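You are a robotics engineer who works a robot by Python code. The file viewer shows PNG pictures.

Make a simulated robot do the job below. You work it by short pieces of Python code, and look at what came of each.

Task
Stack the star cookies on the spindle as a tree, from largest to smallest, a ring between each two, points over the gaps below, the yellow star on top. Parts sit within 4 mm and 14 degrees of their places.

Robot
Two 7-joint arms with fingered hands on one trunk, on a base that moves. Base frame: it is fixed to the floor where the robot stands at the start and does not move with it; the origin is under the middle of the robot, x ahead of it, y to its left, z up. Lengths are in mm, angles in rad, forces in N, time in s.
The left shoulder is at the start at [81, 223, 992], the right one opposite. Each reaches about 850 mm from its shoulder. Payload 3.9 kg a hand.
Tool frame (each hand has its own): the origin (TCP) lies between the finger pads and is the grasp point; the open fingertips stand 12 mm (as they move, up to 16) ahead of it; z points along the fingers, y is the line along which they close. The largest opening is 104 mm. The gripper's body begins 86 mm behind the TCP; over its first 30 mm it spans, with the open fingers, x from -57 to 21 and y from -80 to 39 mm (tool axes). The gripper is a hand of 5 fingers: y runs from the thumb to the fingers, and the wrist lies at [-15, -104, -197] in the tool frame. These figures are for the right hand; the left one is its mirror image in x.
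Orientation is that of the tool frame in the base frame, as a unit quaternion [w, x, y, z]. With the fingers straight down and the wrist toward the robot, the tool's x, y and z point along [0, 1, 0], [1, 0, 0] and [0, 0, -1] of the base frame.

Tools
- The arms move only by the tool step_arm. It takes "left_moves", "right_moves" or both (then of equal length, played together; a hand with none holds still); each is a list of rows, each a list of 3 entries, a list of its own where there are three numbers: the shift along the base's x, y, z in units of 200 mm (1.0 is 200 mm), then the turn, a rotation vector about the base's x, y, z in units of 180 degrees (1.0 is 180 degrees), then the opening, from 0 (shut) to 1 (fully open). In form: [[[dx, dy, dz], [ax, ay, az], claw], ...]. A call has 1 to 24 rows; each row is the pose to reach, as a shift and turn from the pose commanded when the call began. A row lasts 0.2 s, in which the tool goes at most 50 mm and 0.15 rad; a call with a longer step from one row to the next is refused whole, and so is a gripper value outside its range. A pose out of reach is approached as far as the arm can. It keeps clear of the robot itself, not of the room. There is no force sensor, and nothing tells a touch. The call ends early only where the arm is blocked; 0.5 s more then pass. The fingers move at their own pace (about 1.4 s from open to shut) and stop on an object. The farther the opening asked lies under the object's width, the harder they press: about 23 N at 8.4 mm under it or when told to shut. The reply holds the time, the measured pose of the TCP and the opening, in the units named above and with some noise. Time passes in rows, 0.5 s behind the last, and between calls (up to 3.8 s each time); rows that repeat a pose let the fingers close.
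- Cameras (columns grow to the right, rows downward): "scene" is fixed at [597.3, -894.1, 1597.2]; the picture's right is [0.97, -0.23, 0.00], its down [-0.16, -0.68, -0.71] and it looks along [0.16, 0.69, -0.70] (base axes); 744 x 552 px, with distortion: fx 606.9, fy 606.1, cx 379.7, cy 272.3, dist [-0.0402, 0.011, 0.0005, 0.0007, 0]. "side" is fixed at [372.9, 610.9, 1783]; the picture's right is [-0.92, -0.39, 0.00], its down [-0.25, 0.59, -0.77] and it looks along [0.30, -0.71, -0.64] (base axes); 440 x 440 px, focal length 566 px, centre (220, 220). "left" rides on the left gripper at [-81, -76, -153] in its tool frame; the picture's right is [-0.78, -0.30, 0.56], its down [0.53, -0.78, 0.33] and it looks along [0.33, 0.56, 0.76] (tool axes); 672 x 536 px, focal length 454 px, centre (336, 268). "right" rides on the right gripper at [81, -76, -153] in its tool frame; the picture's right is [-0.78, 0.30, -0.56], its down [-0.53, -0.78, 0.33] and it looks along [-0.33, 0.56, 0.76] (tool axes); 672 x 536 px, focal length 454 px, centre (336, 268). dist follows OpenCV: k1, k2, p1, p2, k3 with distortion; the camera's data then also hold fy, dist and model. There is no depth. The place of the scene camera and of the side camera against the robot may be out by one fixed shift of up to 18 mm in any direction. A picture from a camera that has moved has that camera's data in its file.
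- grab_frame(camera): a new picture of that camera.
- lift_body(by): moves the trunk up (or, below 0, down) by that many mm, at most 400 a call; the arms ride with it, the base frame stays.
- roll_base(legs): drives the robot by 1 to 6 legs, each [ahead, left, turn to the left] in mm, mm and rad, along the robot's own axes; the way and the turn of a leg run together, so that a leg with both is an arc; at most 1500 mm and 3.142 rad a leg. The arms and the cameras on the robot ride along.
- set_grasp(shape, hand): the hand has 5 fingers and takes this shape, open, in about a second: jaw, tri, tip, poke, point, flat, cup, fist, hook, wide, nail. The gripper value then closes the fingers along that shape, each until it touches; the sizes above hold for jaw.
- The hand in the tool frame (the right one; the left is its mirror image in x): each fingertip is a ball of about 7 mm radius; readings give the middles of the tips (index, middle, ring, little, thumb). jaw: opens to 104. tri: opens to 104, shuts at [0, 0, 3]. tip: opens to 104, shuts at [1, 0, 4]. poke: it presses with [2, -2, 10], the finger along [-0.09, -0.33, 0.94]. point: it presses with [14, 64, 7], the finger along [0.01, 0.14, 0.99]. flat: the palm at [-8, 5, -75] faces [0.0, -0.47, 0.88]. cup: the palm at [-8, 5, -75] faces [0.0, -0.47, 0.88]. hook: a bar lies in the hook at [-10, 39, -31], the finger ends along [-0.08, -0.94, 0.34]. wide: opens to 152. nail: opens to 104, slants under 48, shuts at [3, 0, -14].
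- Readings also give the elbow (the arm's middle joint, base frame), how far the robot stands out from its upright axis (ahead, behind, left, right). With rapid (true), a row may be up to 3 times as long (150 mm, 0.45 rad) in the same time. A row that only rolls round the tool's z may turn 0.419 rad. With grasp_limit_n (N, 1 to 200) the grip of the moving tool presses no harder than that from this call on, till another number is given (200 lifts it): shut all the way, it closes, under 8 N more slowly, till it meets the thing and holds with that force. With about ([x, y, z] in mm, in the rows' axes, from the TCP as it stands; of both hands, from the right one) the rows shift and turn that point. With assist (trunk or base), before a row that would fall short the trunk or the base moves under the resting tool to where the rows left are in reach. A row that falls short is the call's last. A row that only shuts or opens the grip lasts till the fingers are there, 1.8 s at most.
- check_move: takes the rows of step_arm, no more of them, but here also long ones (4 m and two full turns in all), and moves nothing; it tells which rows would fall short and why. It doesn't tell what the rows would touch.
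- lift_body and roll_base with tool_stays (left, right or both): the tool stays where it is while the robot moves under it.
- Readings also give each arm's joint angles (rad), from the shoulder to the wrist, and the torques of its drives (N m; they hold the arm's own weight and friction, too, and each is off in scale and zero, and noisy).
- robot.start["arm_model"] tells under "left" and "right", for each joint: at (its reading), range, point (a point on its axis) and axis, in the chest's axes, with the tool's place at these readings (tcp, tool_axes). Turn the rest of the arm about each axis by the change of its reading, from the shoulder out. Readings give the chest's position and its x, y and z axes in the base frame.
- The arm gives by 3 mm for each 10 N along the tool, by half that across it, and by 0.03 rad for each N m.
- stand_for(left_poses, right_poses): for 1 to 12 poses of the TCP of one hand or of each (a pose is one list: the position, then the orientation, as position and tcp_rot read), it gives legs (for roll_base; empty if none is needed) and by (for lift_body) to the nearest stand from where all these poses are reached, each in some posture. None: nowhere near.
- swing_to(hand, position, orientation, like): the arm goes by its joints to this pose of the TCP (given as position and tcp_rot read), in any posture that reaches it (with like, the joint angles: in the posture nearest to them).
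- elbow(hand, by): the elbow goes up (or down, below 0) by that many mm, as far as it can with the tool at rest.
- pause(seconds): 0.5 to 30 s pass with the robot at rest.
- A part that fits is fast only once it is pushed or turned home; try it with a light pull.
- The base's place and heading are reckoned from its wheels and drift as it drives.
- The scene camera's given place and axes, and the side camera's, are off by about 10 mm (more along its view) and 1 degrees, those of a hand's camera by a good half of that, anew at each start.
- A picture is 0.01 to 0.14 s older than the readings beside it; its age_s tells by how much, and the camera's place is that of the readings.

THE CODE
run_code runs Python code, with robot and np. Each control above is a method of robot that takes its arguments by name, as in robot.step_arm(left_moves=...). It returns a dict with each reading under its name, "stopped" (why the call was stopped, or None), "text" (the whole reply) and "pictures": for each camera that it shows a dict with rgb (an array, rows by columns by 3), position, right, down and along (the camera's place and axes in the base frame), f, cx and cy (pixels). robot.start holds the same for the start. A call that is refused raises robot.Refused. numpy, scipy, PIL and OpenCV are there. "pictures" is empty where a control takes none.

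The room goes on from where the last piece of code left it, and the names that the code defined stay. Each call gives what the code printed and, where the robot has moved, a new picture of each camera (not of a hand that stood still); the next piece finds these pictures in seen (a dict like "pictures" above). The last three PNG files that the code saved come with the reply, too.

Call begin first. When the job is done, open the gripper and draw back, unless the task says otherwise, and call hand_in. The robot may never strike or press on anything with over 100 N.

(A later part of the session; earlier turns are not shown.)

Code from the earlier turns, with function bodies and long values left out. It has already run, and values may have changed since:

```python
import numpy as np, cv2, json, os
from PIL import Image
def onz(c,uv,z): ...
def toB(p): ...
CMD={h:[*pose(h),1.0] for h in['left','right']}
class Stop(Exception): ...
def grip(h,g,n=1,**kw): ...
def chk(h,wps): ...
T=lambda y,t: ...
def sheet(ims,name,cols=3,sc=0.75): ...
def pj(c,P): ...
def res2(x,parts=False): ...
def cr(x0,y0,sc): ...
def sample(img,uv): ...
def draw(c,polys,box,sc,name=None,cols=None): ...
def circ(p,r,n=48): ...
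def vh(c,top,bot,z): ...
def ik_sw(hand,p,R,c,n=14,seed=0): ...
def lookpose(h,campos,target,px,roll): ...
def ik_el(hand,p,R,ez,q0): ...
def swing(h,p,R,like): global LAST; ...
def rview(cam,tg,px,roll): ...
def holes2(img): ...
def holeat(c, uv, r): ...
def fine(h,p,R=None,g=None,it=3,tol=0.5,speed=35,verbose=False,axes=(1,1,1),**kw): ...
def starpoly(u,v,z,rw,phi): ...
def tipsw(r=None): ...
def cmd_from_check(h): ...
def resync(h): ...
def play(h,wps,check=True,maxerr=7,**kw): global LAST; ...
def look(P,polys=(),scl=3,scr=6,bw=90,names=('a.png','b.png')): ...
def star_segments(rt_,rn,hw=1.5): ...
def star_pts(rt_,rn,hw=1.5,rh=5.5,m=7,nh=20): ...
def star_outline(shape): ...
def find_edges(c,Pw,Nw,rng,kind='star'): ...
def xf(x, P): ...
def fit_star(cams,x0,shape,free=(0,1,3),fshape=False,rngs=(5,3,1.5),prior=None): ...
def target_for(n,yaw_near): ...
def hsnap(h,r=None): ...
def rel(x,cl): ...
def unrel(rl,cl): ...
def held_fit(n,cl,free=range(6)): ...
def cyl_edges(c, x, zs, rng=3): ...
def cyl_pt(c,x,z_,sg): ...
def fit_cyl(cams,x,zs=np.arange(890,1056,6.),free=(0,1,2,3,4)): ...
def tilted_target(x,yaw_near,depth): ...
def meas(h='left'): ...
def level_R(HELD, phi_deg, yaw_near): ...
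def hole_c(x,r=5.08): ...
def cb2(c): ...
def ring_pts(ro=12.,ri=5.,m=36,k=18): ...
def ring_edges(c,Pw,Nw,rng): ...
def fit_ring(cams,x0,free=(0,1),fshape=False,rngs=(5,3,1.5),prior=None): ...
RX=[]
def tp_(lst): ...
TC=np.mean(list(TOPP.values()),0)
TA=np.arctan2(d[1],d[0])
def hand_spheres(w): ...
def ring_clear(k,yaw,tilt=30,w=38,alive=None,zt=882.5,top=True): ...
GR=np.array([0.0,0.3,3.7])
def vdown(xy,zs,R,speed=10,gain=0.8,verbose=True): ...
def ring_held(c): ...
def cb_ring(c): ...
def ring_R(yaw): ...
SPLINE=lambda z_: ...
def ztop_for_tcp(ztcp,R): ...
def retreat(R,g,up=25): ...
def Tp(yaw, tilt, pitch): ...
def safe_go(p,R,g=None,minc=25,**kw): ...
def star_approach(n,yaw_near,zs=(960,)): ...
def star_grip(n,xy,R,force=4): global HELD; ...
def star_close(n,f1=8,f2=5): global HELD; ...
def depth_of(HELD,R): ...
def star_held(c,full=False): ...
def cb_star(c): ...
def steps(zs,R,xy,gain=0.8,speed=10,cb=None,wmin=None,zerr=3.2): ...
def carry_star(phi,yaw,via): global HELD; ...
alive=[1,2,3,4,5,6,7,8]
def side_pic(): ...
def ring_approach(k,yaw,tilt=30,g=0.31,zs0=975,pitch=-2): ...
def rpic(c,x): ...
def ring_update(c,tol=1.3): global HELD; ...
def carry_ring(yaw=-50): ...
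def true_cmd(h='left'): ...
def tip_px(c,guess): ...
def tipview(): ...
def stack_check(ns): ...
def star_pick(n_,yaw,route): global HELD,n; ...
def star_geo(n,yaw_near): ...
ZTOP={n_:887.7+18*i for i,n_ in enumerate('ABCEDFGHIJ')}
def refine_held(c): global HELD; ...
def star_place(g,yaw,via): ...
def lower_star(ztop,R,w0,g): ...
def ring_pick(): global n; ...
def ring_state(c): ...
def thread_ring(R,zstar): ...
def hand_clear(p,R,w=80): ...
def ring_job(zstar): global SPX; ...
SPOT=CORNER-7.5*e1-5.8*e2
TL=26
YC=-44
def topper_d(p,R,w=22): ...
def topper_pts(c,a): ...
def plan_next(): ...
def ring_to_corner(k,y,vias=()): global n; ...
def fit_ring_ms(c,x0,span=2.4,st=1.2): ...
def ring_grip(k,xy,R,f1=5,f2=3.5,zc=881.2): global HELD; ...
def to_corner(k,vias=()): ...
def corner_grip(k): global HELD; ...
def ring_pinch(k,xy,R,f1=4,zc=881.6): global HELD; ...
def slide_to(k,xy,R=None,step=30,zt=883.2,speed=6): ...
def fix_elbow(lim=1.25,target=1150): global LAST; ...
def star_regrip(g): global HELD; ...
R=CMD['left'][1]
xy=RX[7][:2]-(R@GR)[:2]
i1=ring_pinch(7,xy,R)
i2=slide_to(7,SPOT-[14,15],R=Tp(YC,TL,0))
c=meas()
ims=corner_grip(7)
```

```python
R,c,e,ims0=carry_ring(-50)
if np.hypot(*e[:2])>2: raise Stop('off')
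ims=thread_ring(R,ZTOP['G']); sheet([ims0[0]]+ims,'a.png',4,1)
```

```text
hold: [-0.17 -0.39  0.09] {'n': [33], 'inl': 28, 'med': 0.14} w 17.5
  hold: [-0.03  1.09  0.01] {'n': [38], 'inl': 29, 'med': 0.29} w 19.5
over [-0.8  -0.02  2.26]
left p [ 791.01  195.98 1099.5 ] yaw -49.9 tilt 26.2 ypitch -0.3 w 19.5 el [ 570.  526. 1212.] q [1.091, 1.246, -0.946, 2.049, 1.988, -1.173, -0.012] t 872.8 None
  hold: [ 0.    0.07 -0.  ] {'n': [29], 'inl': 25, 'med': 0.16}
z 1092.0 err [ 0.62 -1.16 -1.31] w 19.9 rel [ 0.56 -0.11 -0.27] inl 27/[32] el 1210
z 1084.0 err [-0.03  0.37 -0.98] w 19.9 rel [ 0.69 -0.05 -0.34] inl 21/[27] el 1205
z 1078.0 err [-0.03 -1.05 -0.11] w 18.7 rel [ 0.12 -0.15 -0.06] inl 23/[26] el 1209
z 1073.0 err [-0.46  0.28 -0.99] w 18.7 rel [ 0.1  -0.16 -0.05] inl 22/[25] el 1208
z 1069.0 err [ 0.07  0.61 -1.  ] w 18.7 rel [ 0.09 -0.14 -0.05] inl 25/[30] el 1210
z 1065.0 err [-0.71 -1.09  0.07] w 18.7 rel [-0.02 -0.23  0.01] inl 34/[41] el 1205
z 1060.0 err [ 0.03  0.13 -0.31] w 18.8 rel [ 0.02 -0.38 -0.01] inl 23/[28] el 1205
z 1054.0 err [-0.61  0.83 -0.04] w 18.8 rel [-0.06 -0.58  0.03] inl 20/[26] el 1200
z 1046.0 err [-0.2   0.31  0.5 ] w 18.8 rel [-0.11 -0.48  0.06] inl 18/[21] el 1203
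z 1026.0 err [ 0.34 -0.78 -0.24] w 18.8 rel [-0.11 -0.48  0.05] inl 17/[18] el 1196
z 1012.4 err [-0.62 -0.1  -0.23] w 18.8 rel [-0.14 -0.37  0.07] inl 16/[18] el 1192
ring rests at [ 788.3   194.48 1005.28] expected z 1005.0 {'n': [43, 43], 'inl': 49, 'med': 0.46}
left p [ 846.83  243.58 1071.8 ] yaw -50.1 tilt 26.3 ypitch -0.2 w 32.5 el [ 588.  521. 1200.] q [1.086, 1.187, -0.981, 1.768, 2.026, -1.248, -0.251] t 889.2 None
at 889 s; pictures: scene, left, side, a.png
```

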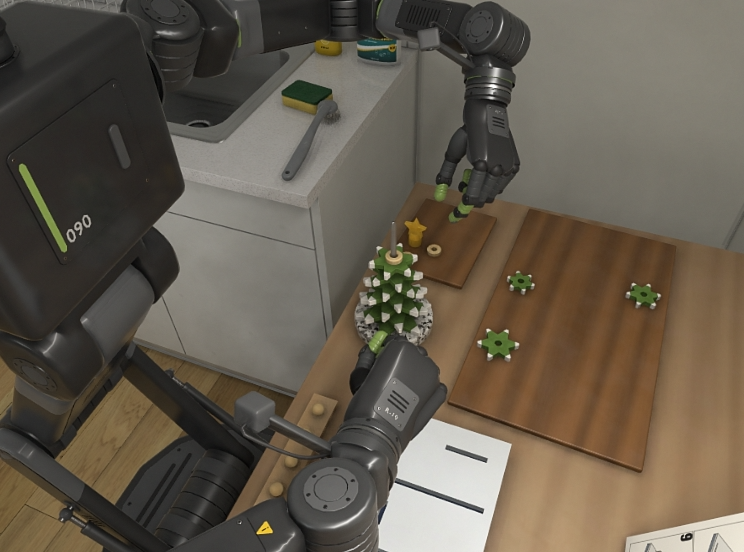

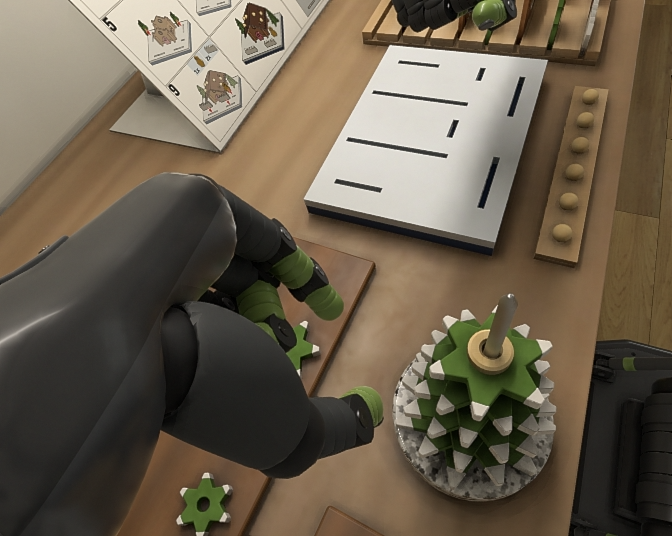

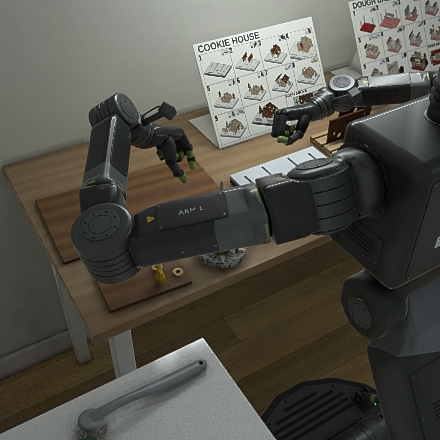

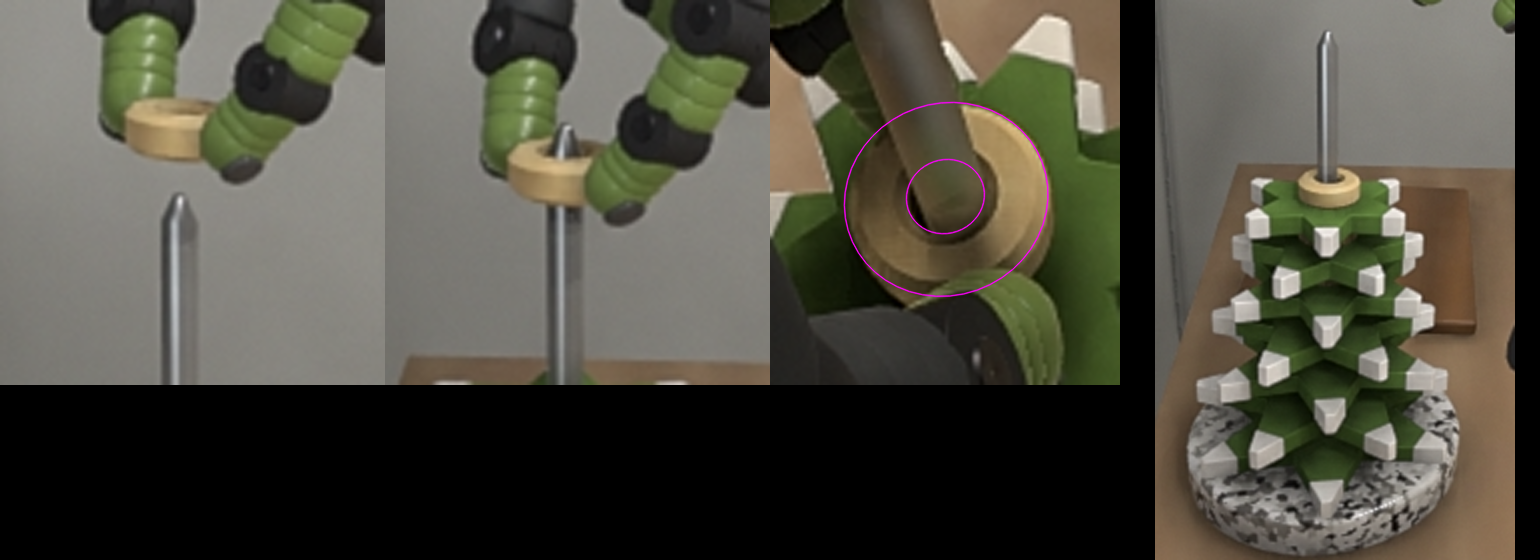

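```python
safe_go((900,270,1070),T(-45,30),0.45); fix_elbow(1.0,1160)
R,g=star_pick('H',-14,[((940,230,1040),-25)])
```

```text
at [ 902.  270. 1072.] hand-sp 80 arm-sp [341, 299] el [ 615.  505. 1193.] q [ 1.15  1.09 -1.01  1.5   2.06 -1.31 -0.3 ] w 45.1
left p [ 901.69  270.98 1071.4 ] yaw -44.9 tilt 30.3 ypitch -0.0 w 45.1 el [ 620.  488. 1156.] q [0.935, 0.997, -0.675, 1.497, 1.895, -1.442, -0.246] t 891.4 None
[0.7 0.5 0.1]
at [ 940.  233. 1038.] hand-sp 88 arm-sp [323, 243] el [ 616.  488. 1139.] q [ 0.86  0.98 -0.72  1.63  1.66 -1.13  0.13] w 47.9
at [951. 195. 984.] hand-sp 69 arm-sp [315, 180] el [ 614.  477. 1115.] q [ 0.77  0.93 -0.79  1.71  1.38 -0.94  0.44] w 47.9
at [951. 196. 951.] hand-sp 61 arm-sp [312, 168] el [ 611.  472. 1102.] q [ 0.72  0.91 -0.8   1.67  1.36 -0.88  0.38] w 47.9
 z 925 err [-0.76 -1.25  0.82]
H at [951.61 194.5 ] [-0.19  0.92] 0.062308121477053016 {'n': [79], 'inl': 73, 'med': 0.25}
 z 906 err [0.7  1.32 0.02]
 z 896 err [ 0.55 -2.29  0.42]
([307, 162], array([ 605.,  462., 1082.]), array([ 877.,  331., 1060.]))
H off centre [-0.32 -1.57] {'n': [87], 'inl': 80, 'med': 0.33}
before: z 883.2 [-0.   -0.57] [0.55 0.22 5.66] {'n': [90], 'inl': 85, 'med': 0.3} [306, 160]
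closed w 32.8 (2rn 32.6) depth 4.9 [ 0.23 -0.38  5.5 ] {'n': [70], 'inl': 67, 'med': 0.32}
lifted w 34.2 rel [ 0.64  0.22 -0.37] phi 14.9 free dz -0.2 tilt [ 0.77 -0.23] inl 66/68
at 903 s; pictures: scene, left, side, a.png
```

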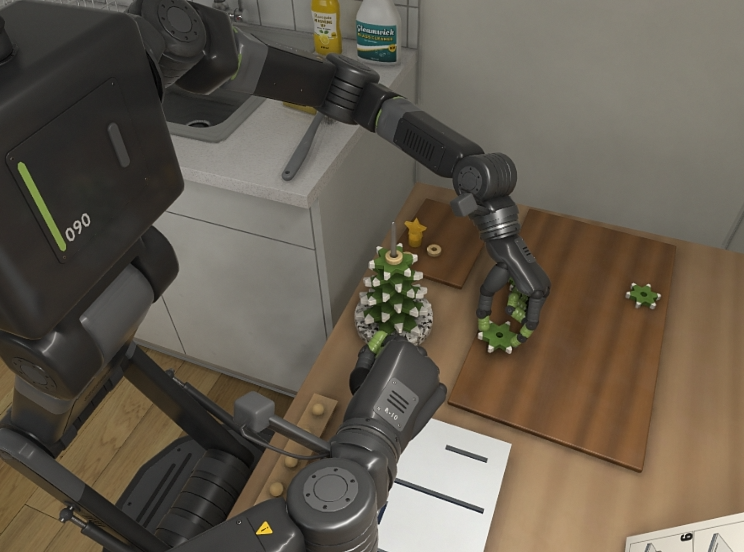

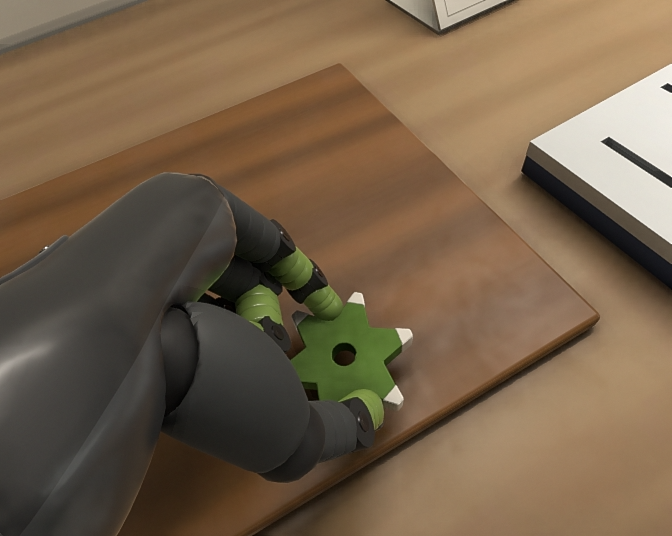

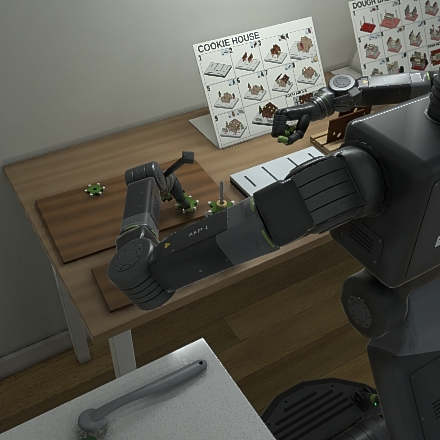

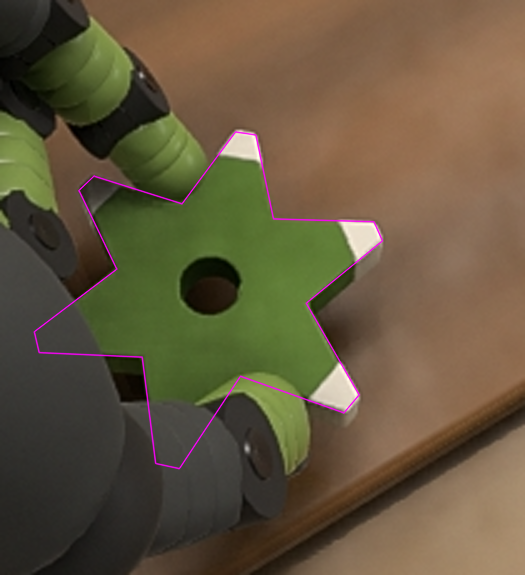

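```python
sheet(star_place(g,-30,[((952,196,940),None),((935,245,975),T(-22,30))]),'b.png',2,1)
```

```text
held [ 0.63 -0.36  4.63] dz 0.5 {'n': [71], 'inl': 64, 'med': 0.29}
left p [ 788.84  195.97 1108.5 ] yaw -28.7 tilt 29.8 ypitch -0.1 w 34.2 el [ 528.  537. 1206.] q [0.745, 1.351, -0.599, 2.224, 1.785, -1.025, 0.421] t 907.8 None
over: err [ 0.58  0.35 -0.72] rel [-0.44  0.52  0.25] phi 2.1 free dz -0.7 tilt [0.31 0.61] inl 47/52
z 1091.0 err [-0.01 -0.86 -0.95] w 33.2 rel [ 0.02  0.01 -0.01] phi 2.1 free dz -2.3 tilt [-0.89  0.33] inl 44/49 el 1205
z 1081.0 err [-0.41 -0.67 -0.73] w 33.2 rel [ 0.12  0.02 -0.07] phi 1.9 free dz -2.1 tilt [-1.05  0.01] inl 47/50 el 1208
z 1072.0 err [-1.09 -0.42 -0.06] w 33.2 rel [ 0.04 -0.04 -0.02] phi 2.0 free dz -3.2 tilt [-1.08 -1.81] inl 46/50 el 1203
z 1066.0 err [-1.47 -0.3  -0.71] w 33.2 rel [ 0.09 -0.05 -0.05] phi 2.0 free dz -3.0 tilt [-0.91 -1.47] inl 48/53 el 1203
z 1059.0 err [-0.33  0.84 -0.17] w 33.3 rel [ 0.2  -0.34 -0.12] phi 2.0 free dz -1.4 tilt [0.37 0.04] inl 46/50 el 1202
z 1047.0 err [0.99 0.25 0.02] w 33.4 rel [ 0.12 -0.26 -0.07] phi 2.2 free dz -1.5 tilt [-0.17 -0.03] inl 43/44 el 1201
z 1021.7 err [-0.17  0.84  0.38] w 33.6  el 1189
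z 1014.7 err [ 1.36 -0.42 -1.13] w 33.6  el 1192
before release phi 2.2 [ 0.16 -0.11 -0.09] {'n': [56], 'inl': 43, 'med': 0.36}
placed H [ 788.9   194.68 1011.39] [1.28 1.63 0.58] {'n': [62, 94], 'inl': 110, 'med': 0.41}
  right cam [ 789.18  194.68 1014.15] [1.46 0.   0.1 ] {'n': [84], 'inl': 78, 'med': 0.23}
left p [ 826.8   262.87 1083.4 ] yaw -28.8 tilt 29.9 ypitch -0.1 w 48.3 el [ 519.  539. 1208.] q [0.653, 1.382, -0.576, 1.986, 1.934, -1.038, 0.096] t 921.3 None
at 921 s; pictures: scene, left, side, b.png
```

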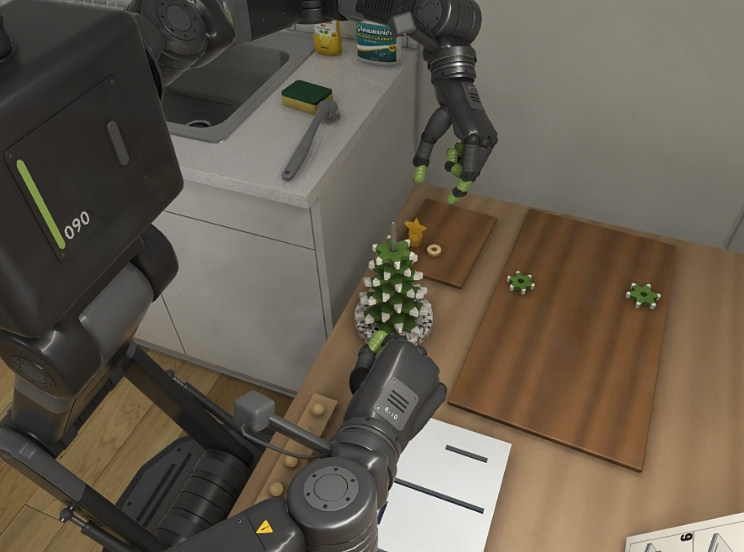

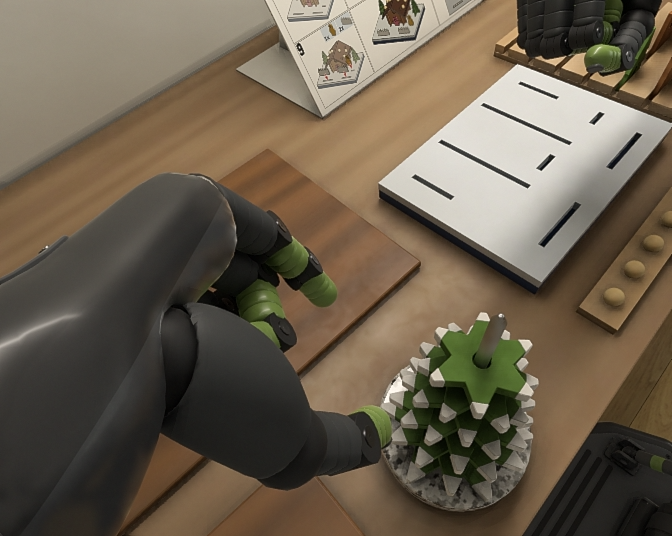

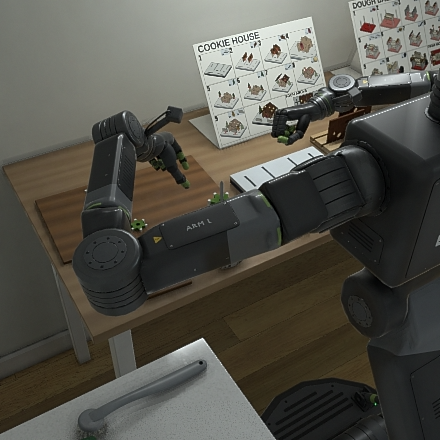

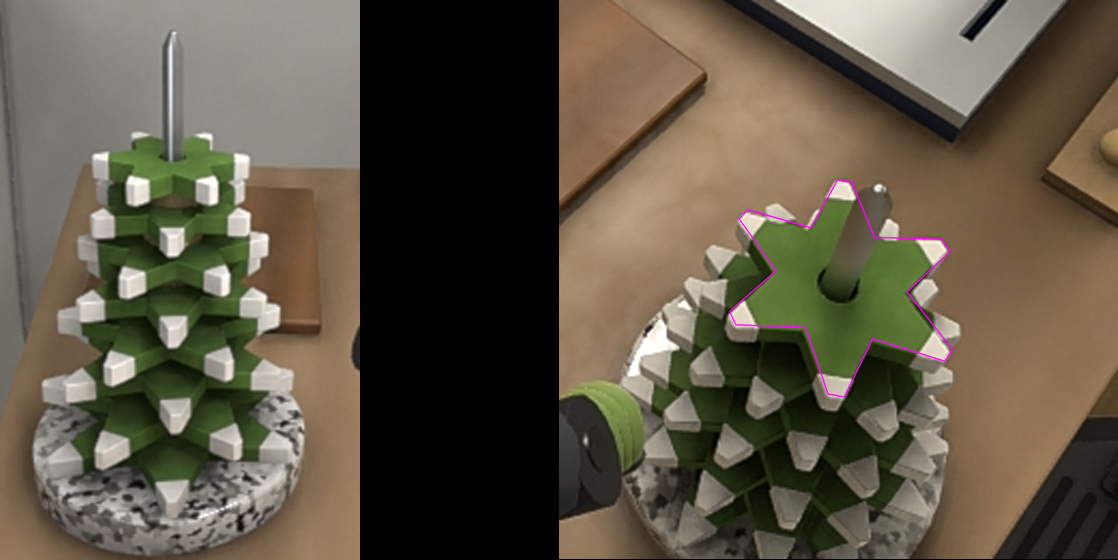

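```python
safe_go((870,320,1060),T(-50,TL),0.31); fix_elbow()
for y in range(-90,-45,5): print(y,np.round(ring_clear(2,y,tilt=TL,alive=alive,w=33),1),end='; ')
print()
for t in (26,15,5,0,-10):
    print('tilt',t,[(y,round(ring_clear(3,y,tilt=t,alive=[3],w=33)[1],1)) for y in range(-100,31,10)])
```

```text
at [ 871.  320. 1060.] hand-sp 82 arm-sp [347, 319] el [ 587.  512. 1164.] q [ 0.85  1.12 -0.64  1.52  1.96 -1.48 -0.44] w 34.8
-90 [19.6 19.1]; -85 [21.7 17.3]; -80 [23.8 15.5]; -75 [25.9 13.5]; -70 [28.  11.6]; -65 [30.   9.7]; -60 [32.1  7.9]; -55 [34.   6.1]; -50 [34.7  4.2]; 
tilt 26 [(-100, np.float64(-1.7)), (-90, np.float64(-4.6)), (-80, np.float64(-5.9)), (-70, np.float64(-6.6)), (-60, np.float64(-7.2)), (-50, np.float64(-5.5)), (-40, np.float64(-2.9)), (-30, np.float64(0.2)), (-20, np.float64(-2.0)), (-10, np.float64(-4.3)), (0, np.float64(-4.1)), (10, np.float64(-3.6)), (20, np.float64(-4.7)), (30, np.float64(-4.1))]
tilt 15 [(-100, np.float64(-1.1)), (-90, np.float64(-2.7)), (-80, np.float64(-5.9)), (-70, np.float64(-4.9)), (-60, np.float64(-1.9)), (-50, np.float64(0.7)), (-40, np.float64(3.9)), (-30, np.float64(2.9)), (-20, np.float64(-2.8)), (-10, np.float64(-4.2)), (0, np.float64(-3.8)), (10, np.float64(-6.6)), (20, np.float64(-5.3)), (30, np.float64(-6.8))]
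tilt 5 [(-100, np.float64(-1.1)), (-90, np.float64(-5.1)), (-80, np.float64(-4.0)), (-70, np.float64(-0.2)), (-60, np.float64(2.5)), (-50, np.float64(5.3)), (-40, np.float64(10.5)), (-30, np.float64(7.3)), (-20, np.float64(5.3)), (-10, np.float64(2.9)), (0, np.float64(-4.2)), (10, np.float64(-4.7)), (20, np.float64(-6.9)), (30, np.float64(-4.2))]
tilt 0 [(-100, np.float64(-2.8)), (-90, np.float64(-5.6)), (-80, np.float64(-1.1)), (-70, np.float64(1.0)), (-60, np.float64(3.8)), (-50, np.float64(8.1)), (-40, np.float64(13.9)), (-30, np.float64(11.3)), (-20, np.float64(9.7)), (-10, np.float64(3.3)), (0, np.float64(-3.1)), (10, np.float64(-4.2)), (20, np.float64(-3.9)), (30, np.float64(-3.8))]
tilt -10 [(-100, np.float64(-6.0)), (-90, np.float64(-1.7)), (-80, np.float64(0.4)), (-70, np.float64(3.3)), (-60, np.float64(8.0)), (-50, np.float64(13.3)), (-40, np.float64(17.1)), (-30, np.float64(19.1)), (-20, np.float64(14.2)), (-10, np.float64(9.9)), (0, np.float64(6.8)), (10, np.float64(5.9)), (20, np.float64(5.2)), (30, np.float64(4.1))]
at 923 s; pictures: scene, left, side
```

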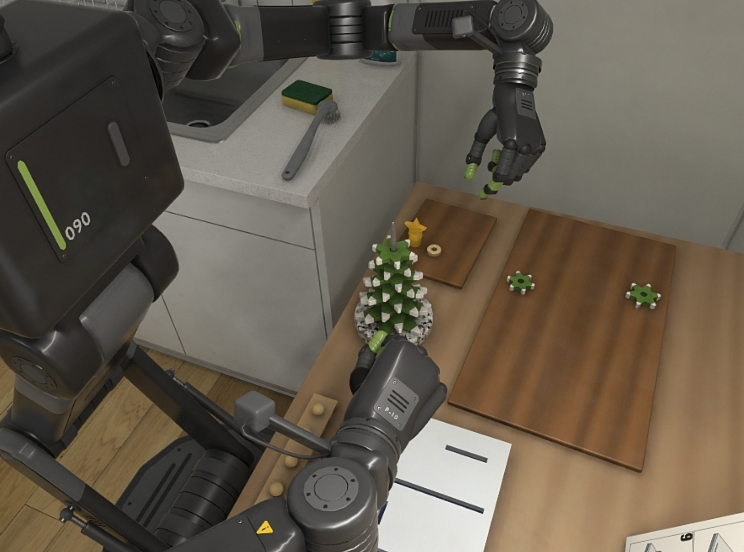

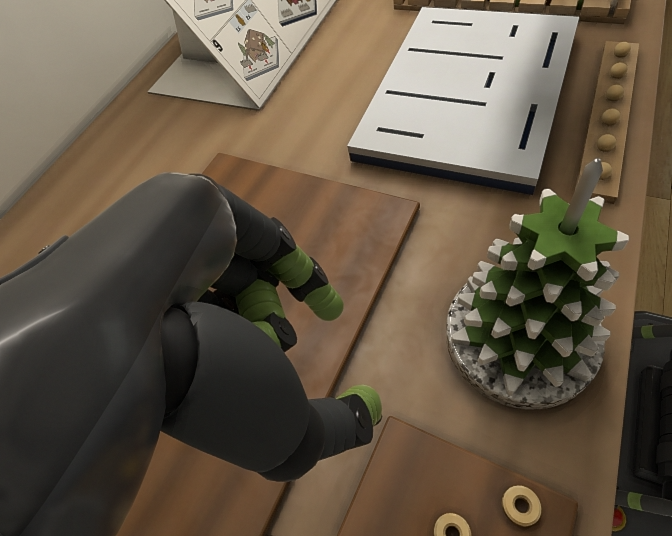

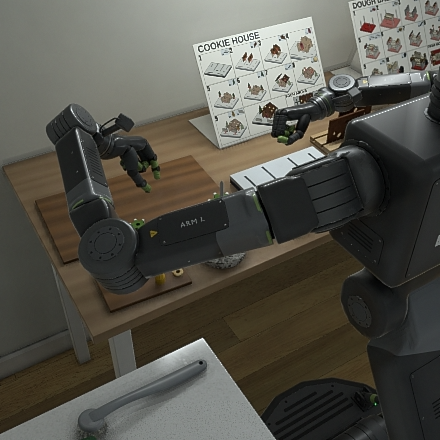

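```python
safe_go((830,355,1000),T(-70,TL),0.31)
xy,R=ring_approach(2,-70,tilt=TL,pitch=0,zs0=965)
c=meas(); print('topper d',topper_d(*c['tcp'],33))
im=c['rgb'].copy()
for q in pj(c,topper_pts(TC,TA)): cv2.circle(im,(int(round(q[0])),int(round(q[1]))),1,(255,0,255),-1)
Image.fromarray(cv2.resize(im[280:536,280:600],None,fx=3,fy=3,interpolation=cv2.INTER_CUBIC)).save('a.png')
```

```text
at [ 830.  358. 1000.] hand-sp 85 arm-sp [343, 316] el [ 587.  507. 1148.] q [ 0.78  1.08 -0.67  1.38  1.97 -1.68 -0.86] w 34.8
at [805. 358. 965.] hand-sp 68 arm-sp [354, 309] el [ 561.  516. 1145.] q [ 0.64  1.14 -0.65  1.45  2.   -1.58 -0.92] w 34.8
ring 2 moved [0.18 0.73] {'n': [40], 'inl': 39, 'med': 0.09}
off centre [-1.26  0.31] {'n': [36], 'inl': 33, 'med': 0.15} el [ 567.  504. 1121.]
topper d 10.070316205394505
at 929 s; pictures: scene, left, side, a.png
```

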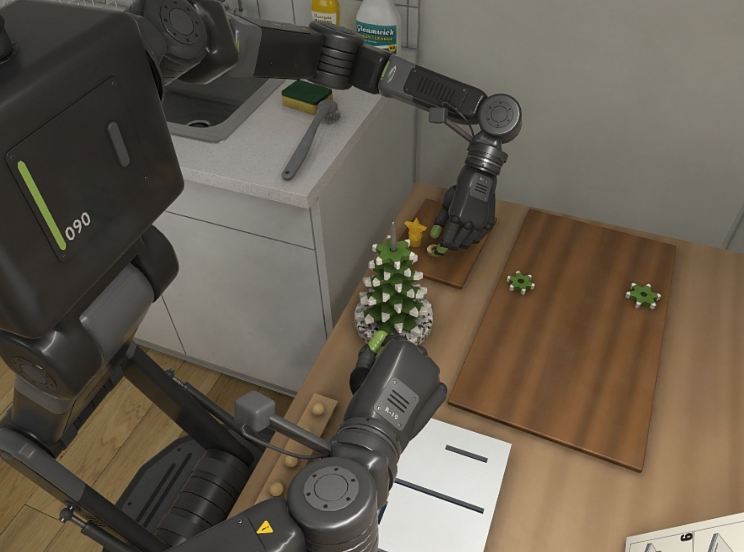

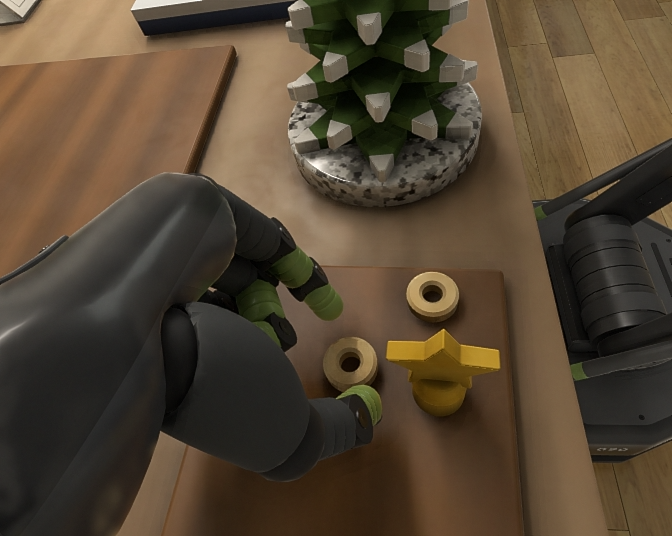

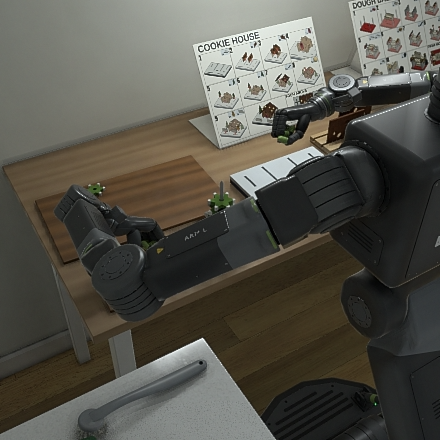

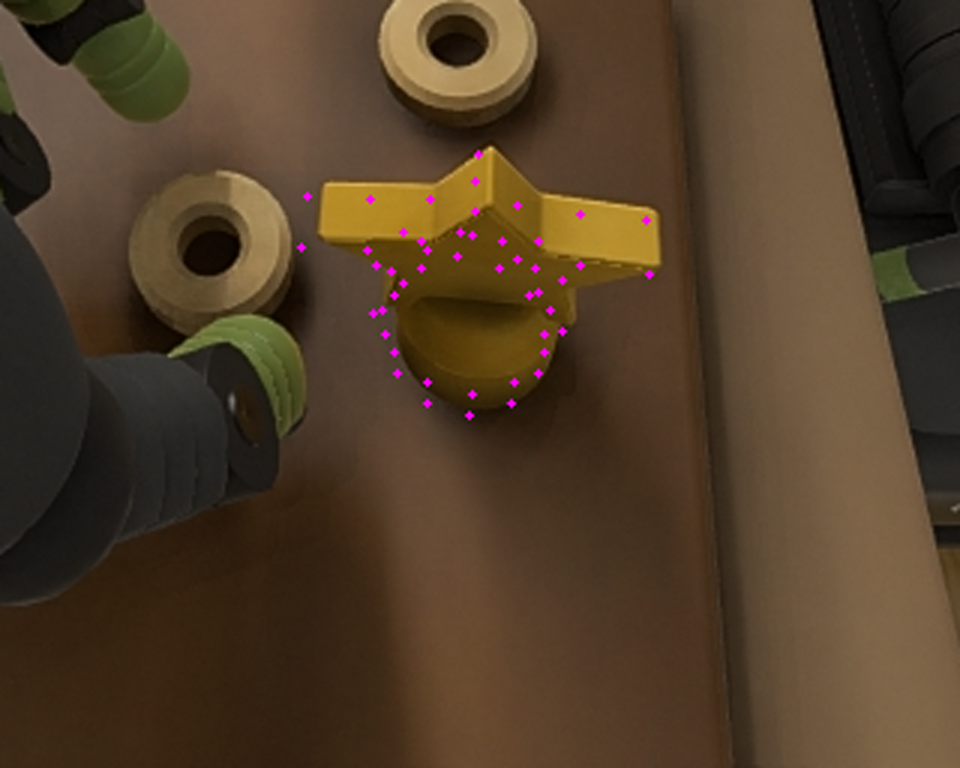

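```python
CT=[c]
i1=ring_pinch(2,xy,R); slide_to(2,(828,368)); i2=slide_to(2,SPOT-[14,15],R=Tp(YC,TL,0),step=25); sheet([i1,i2],'a.png',2,1)
```

```text
before: z 882.1 rel [-0.82 -0.19  2.57] {'n': [45], 'inl': 43, 'med': 0.17}
closed w 16.0 [-0.54 -0.55  2.93] depth 2.4 {'n': [34], 'inl': 33, 'med': 0.19} z 882.6
  slid to [829.58 368.21] tcp z 883.6 rel [0.91 0.85 0.65] {'n': [36], 'inl': 35, 'med': 0.1} w 16.6
  slid to [836.73 391.23] tcp z 882.9 rel [0.26 0.51 0.26] {'n': [28], 'inl': 27, 'med': 0.16} w 16.0
  slid to [848.21 416.42] tcp z 883.7 rel [0.62 0.57 0.91] {'n': [31], 'inl': 29, 'med': 0.16} w 15.6
  slid to [854.25 437.63] tcp z 883.3 rel [0.21 0.55 0.66] {'n': [40], 'inl': 37, 'med': 0.13} w 15.6
  slid to [862.78 460.31] tcp z 883.8 rel [1.09 0.79 0.81] {'n': [25], 'inl': 23, 'med': 0.15} w 16.1
at 942 s; pictures: scene, left, side, a.png
```

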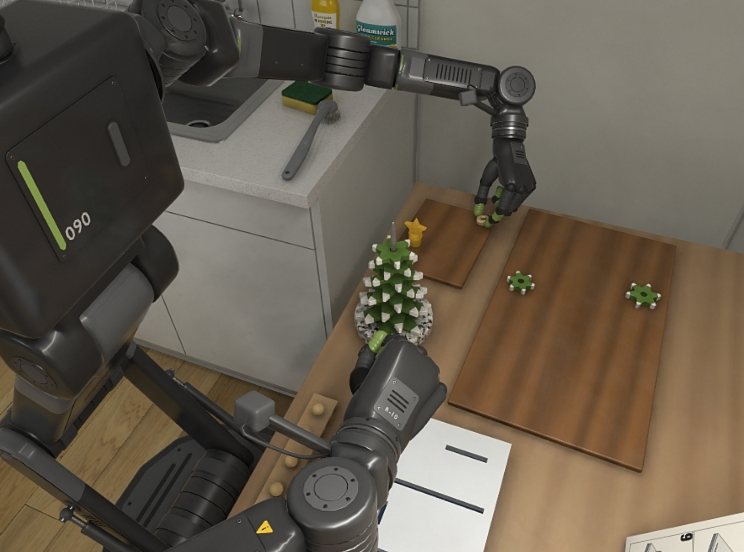

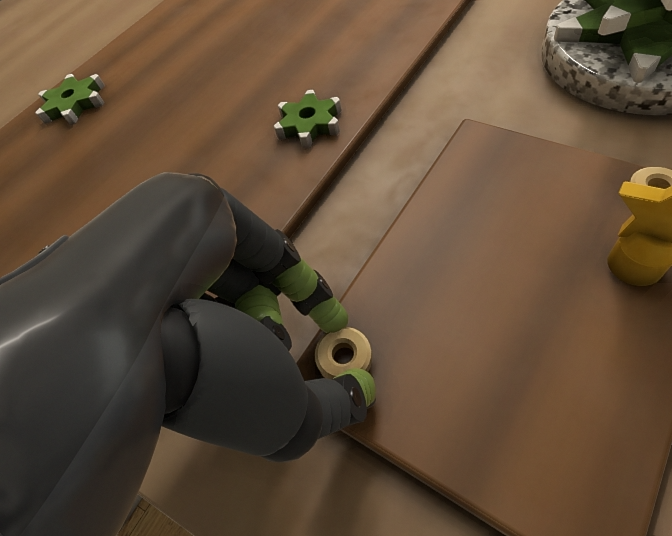

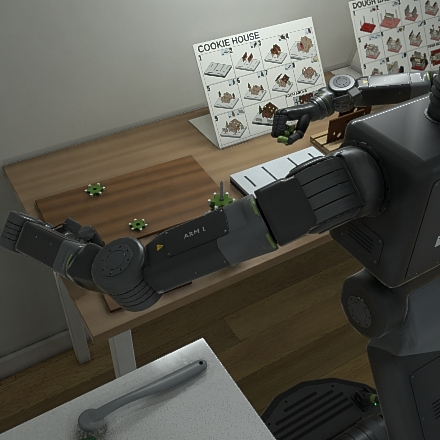

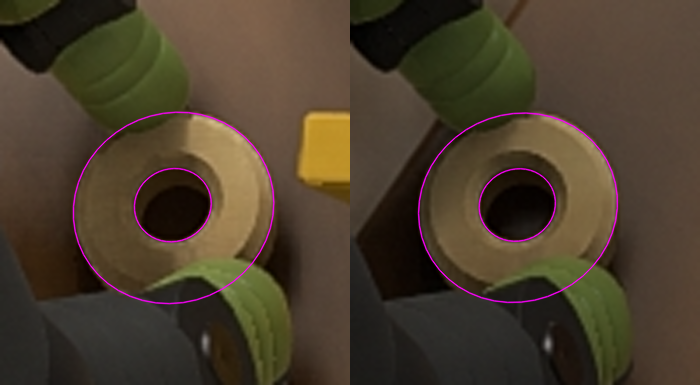

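```python
i0=slide_to(2,SPOT-[0.3,0.3],speed=4); grip('left',0.30); ims=corner_grip(2); alive.remove(2)
R,c,e,ims0=carry_ring(-50); sheet(ims+[ims0[0]],'a.png',4,1)
```

```text
slid to [878.37 476.45] tcp z 882.6 rel [ 0.27  0.71 -0.14] {'n': [33], 'inl': 31, 'med': 0.16} w 16.2
on corner, from the edges 6.2 6.2 {'n': [43], 'inl': 41, 'med': 0.15}
before: z 879.5 [-1.36  0.38 -0.16] {'n': [46], 'inl': 45, 'med': 0.15}
closed w 22.9 [-1.34 -0.03  0.06] depth -0.5 {'n': [38], 'inl': 31, 'med': 0.16} [-0.6, 17.2, 2.6] [-0.6, -17.2, 1.4]
lifted w 20.8 [-0.13  0.05  0.06] {'n': [36], 'inl': 30, 'med': 0.15}
  hold: [-0.13  0.06  0.07] {'n': [35], 'inl': 31, 'med': 0.14} w 20.8
  hold: [ 0.31  0.15 -0.15] {'n': [34], 'inl': 26, 'med': 0.38} w 21.6
over [-1.89  1.04 -0.4 ]
left p [ 790.35  194.45 1102.1 ] yaw -50.0 tilt 26.1 ypitch -0.2 w 21.6 el [ 575.  516. 1175.] q [0.855, 1.166, -0.639, 2.058, 1.904, -1.29, 0.044] t 956.6 None
  hold: [ 0.05 -0.01 -0.02] {'n': [25], 'inl': 19, 'med': 0.27}
z 1092.0 err [ 0.25 -0.56 -1.47] w 20.2 rel [ 0.47 -0.27 -0.23] inl 20/[26] el 1172
z 1084.0 err [ 0.83 -0.71 -0.41] w 20.2 rel [ 0.46 -0.36 -0.22] inl 25/[30] el 1171
at 958 s; pictures: scene, left, side, a.png
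```

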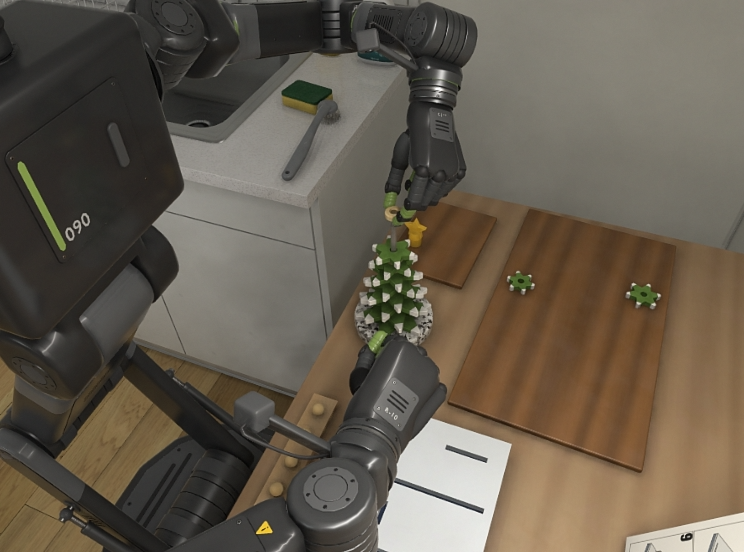

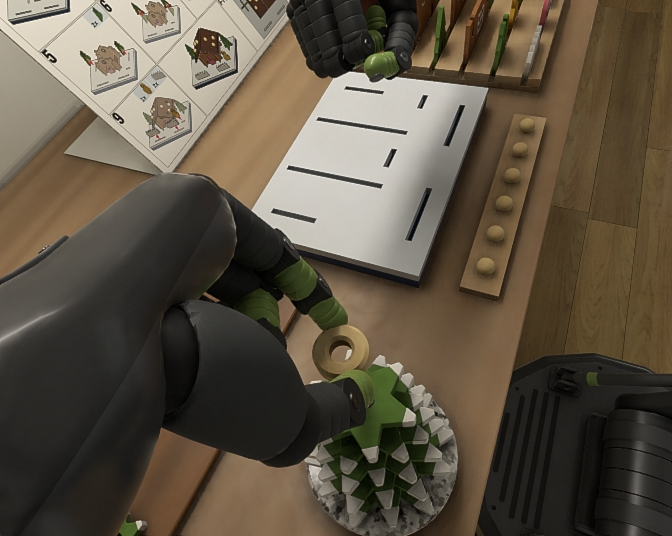

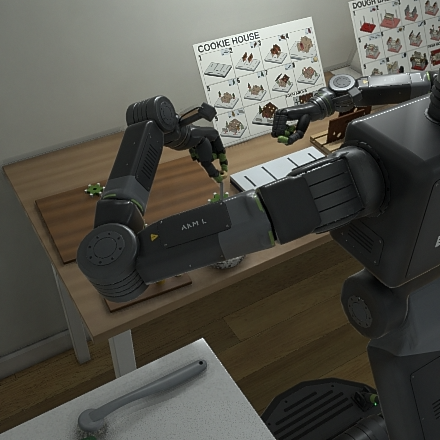

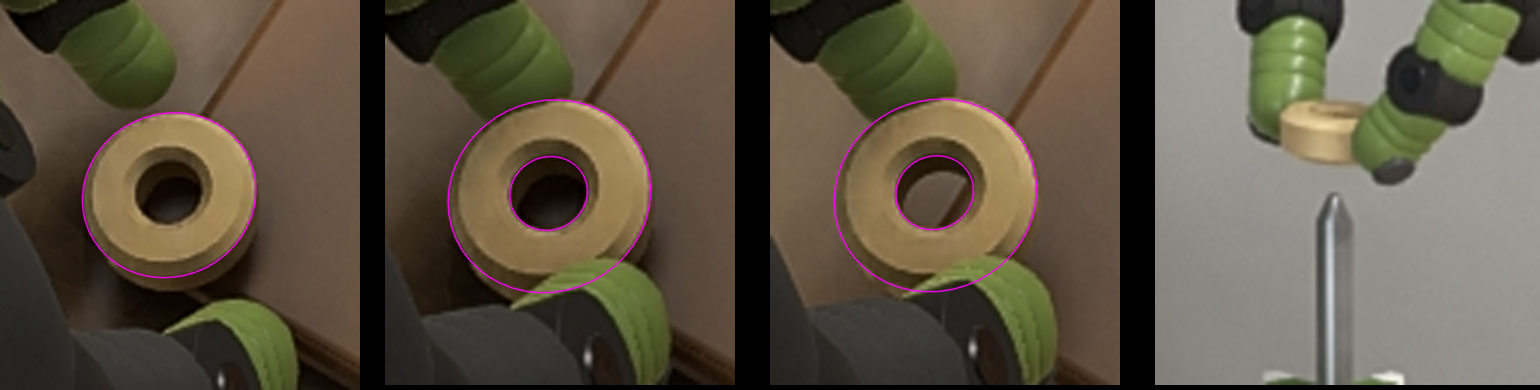

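```python
ring_update(meas())
ims=thread_ring(R,ZTOP['H']); sheet(ims,'a.png',3,1)
for y in (44,104,-16):
    xy,Rg,g=star_geo('I',y); print(y,chk('left',[((960,320,1060),T(y/2,30)),(np.r_[xy,985],Rg),(np.r_[xy,881],Rg)])[:200], 'wrist',(np.r_[xy,881]+Rg@[15,-104,-197]).round())
```

```text
hold: [ 0.46 -0.35 -0.23] {'n': [28], 'inl': 23, 'med': 0.24} w 20.2
z 1078.0 err [ 0.15  1.18 -0.88] w 21.3 rel [-0.41  0.3   0.2 ] inl 22/[28] el 1170
z 1073.0 err [ 0.71 -0.62  0.15] w 20.6 rel [-0.02  0.02  0.01] inl 30/[35] el 1168
z 1069.0 err [-0.54  0.22 -1.3 ] w 20.0 rel [-0.6  -0.2   0.29] inl 30/[38] el 1167
z 1065.0 err [ 0.23  0.98 -0.87] w 20.0 rel [-0.46 -0.55  0.23] inl 25/[29] el 1171
z 1060.0 err [-1.22 -0.63 -0.35] w 19.9 rel [-0.27 -0.41  0.13] inl 19/[23] el 1169
z 1054.0 err [ 0.04 -0.49 -0.02] w 19.9 rel [-0.24 -0.46  0.12] inl 15/[18] el 1168
z 1046.0 err [-0.27 -0.35  0.2 ] w 20.6 rel [-0.61 -0.45  0.3 ] inl 16/[22] el 1168
z 1030.1 err [ 0.41 -0.89 -0.78] w 19.0 rel [-0.65 -0.43  0.32] inl 16/[16] el 1160
ring rests at [ 788.1   195.91 1022.65] expected z 1023.0 {'n': [43, 42], 'inl': 61, 'med': 0.22}
left p [ 844.81  242.45 1089.2 ] yaw -50.0 tilt 26.1 ypitch -0.2 w 32.0 el [ 596.  508. 1170.] q [0.897, 1.108, -0.661, 1.784, 1.925, -1.391, -0.166] t 970.9 None
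44 every row is in reach
left fingertips at the last pose, as now bent (base frame): [[1177.0, -335.0, 878.0], [1145.0, -307.0, 919.0], [1138.0, -289.0, 917.0], [1135.0, -277.0, 917.0], [1130.0, -342.0,  wrist [ 992.  373. 1044.]
104 left hand would fall short: row 3 (row 3: the arm is stretched; short by 17.0 mm and 0.0 rad; the last pose is in reach with the trunk moved by -150.0 mm; with assist the robot looks for a place from  wrist [1062.  236. 1044.]
-16 left hand would fall short: row 2, 3 (row 2: the arm is stretched; short by 52.0 mm and 0.035 rad; the last pose is in reach with the trunk moved by -200.0 mm; with assist the robot looks for a place  wrist [1076.  503. 1044.]
at 971 s; pictures: scene, left, side, a.png
```

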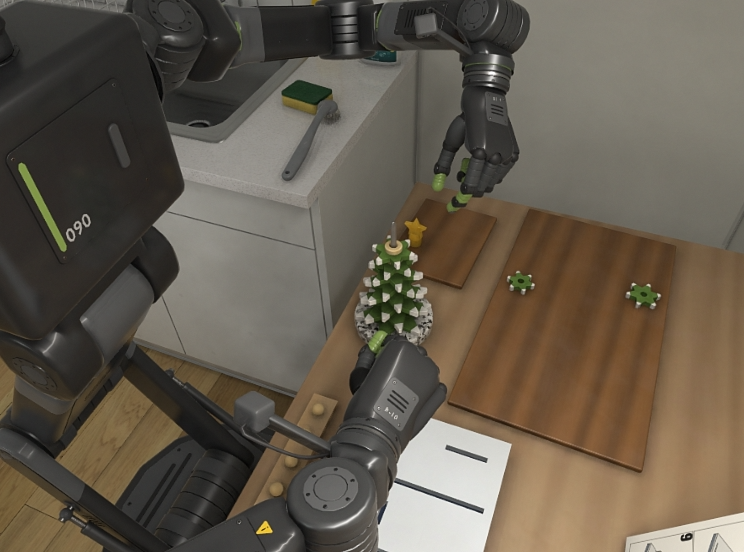

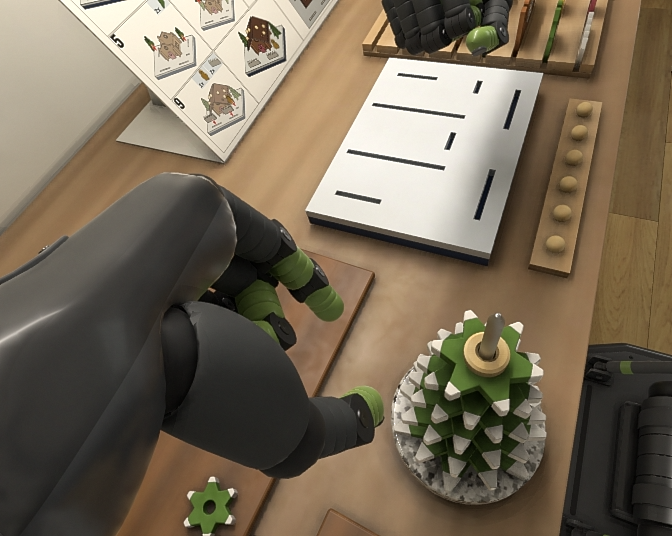

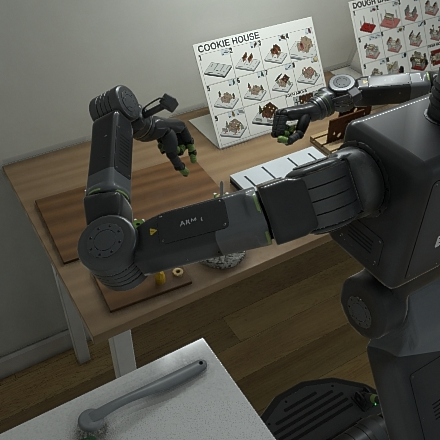

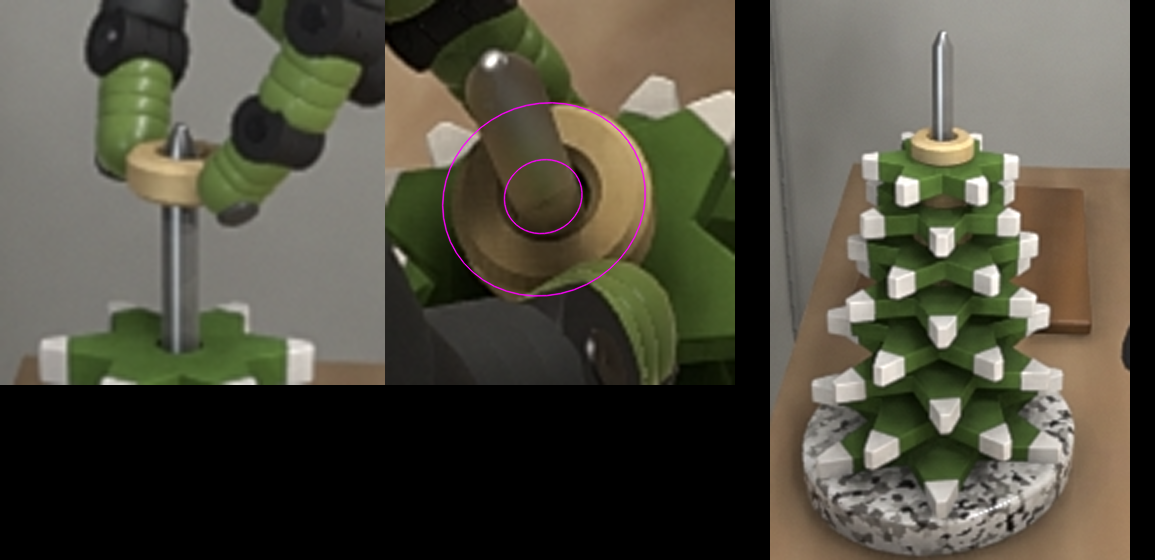

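```python
R,g=star_pick('I',44,[((960,310,1070),-15),((1080,350,1030),25)])
```

```text
at [ 959.  309. 1069.] hand-sp 80 arm-sp [343, 308] el [ 598.  509. 1166.] q [ 0.92  1.09 -0.7   1.53  1.71 -1.13  0.15] w 43.0
at [1081.  350. 1032.] hand-sp 152 arm-sp [306, 265] el [ 646.  473. 1148.] q [ 0.99  0.91 -0.81  1.35  1.06 -0.95  0.92] w 43.1
at [1148.  365.  988.] hand-sp 220 arm-sp [249, 220] el [ 693.  419. 1131.] q [ 1.04  0.69 -0.85  1.07  0.69 -0.93  1.26] w 43.1
at [1145.  367.  950.] hand-sp 205 arm-sp [242, 210] el [ 692.  413. 1121.] q [ 1.    0.67 -0.88  1.01  0.68 -0.84  1.27] w 43.1
 z 925 err [-1.48 -0.17 -0.58]
I at [1145.32  365.89] [-0.36  0.49] 0.0854188414830383 {'n': [68], 'inl': 65, 'med': 0.28}
 z 906 err [0.31 0.59 1.35]
 z 896 err [-0.97  0.03 -0.79]
([227, 196], array([ 691.,  398., 1102.]), array([ 990.,  374., 1061.]))
I off centre [-0.91  0.  ] {'n': [87], 'inl': 77, 'med': 0.34}
before: z 881.9 [-0.47  0.04] [0.08 0.25 4.45] {'n': [94], 'inl': 81, 'med': 0.43} [223, 193]
closed w 27.4 (2rn 28.8) depth 5.8 [0.69 0.25 6.34] {'n': [74], 'inl': 61, 'med': 0.35}
lifted w 27.4 rel [ 0.27 -0.17 -0.16] phi 14.2 free dz 0.2 tilt [-0.51  0.76] inl 61/61
at 986 s; pictures: scene, left, side, a.png
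```

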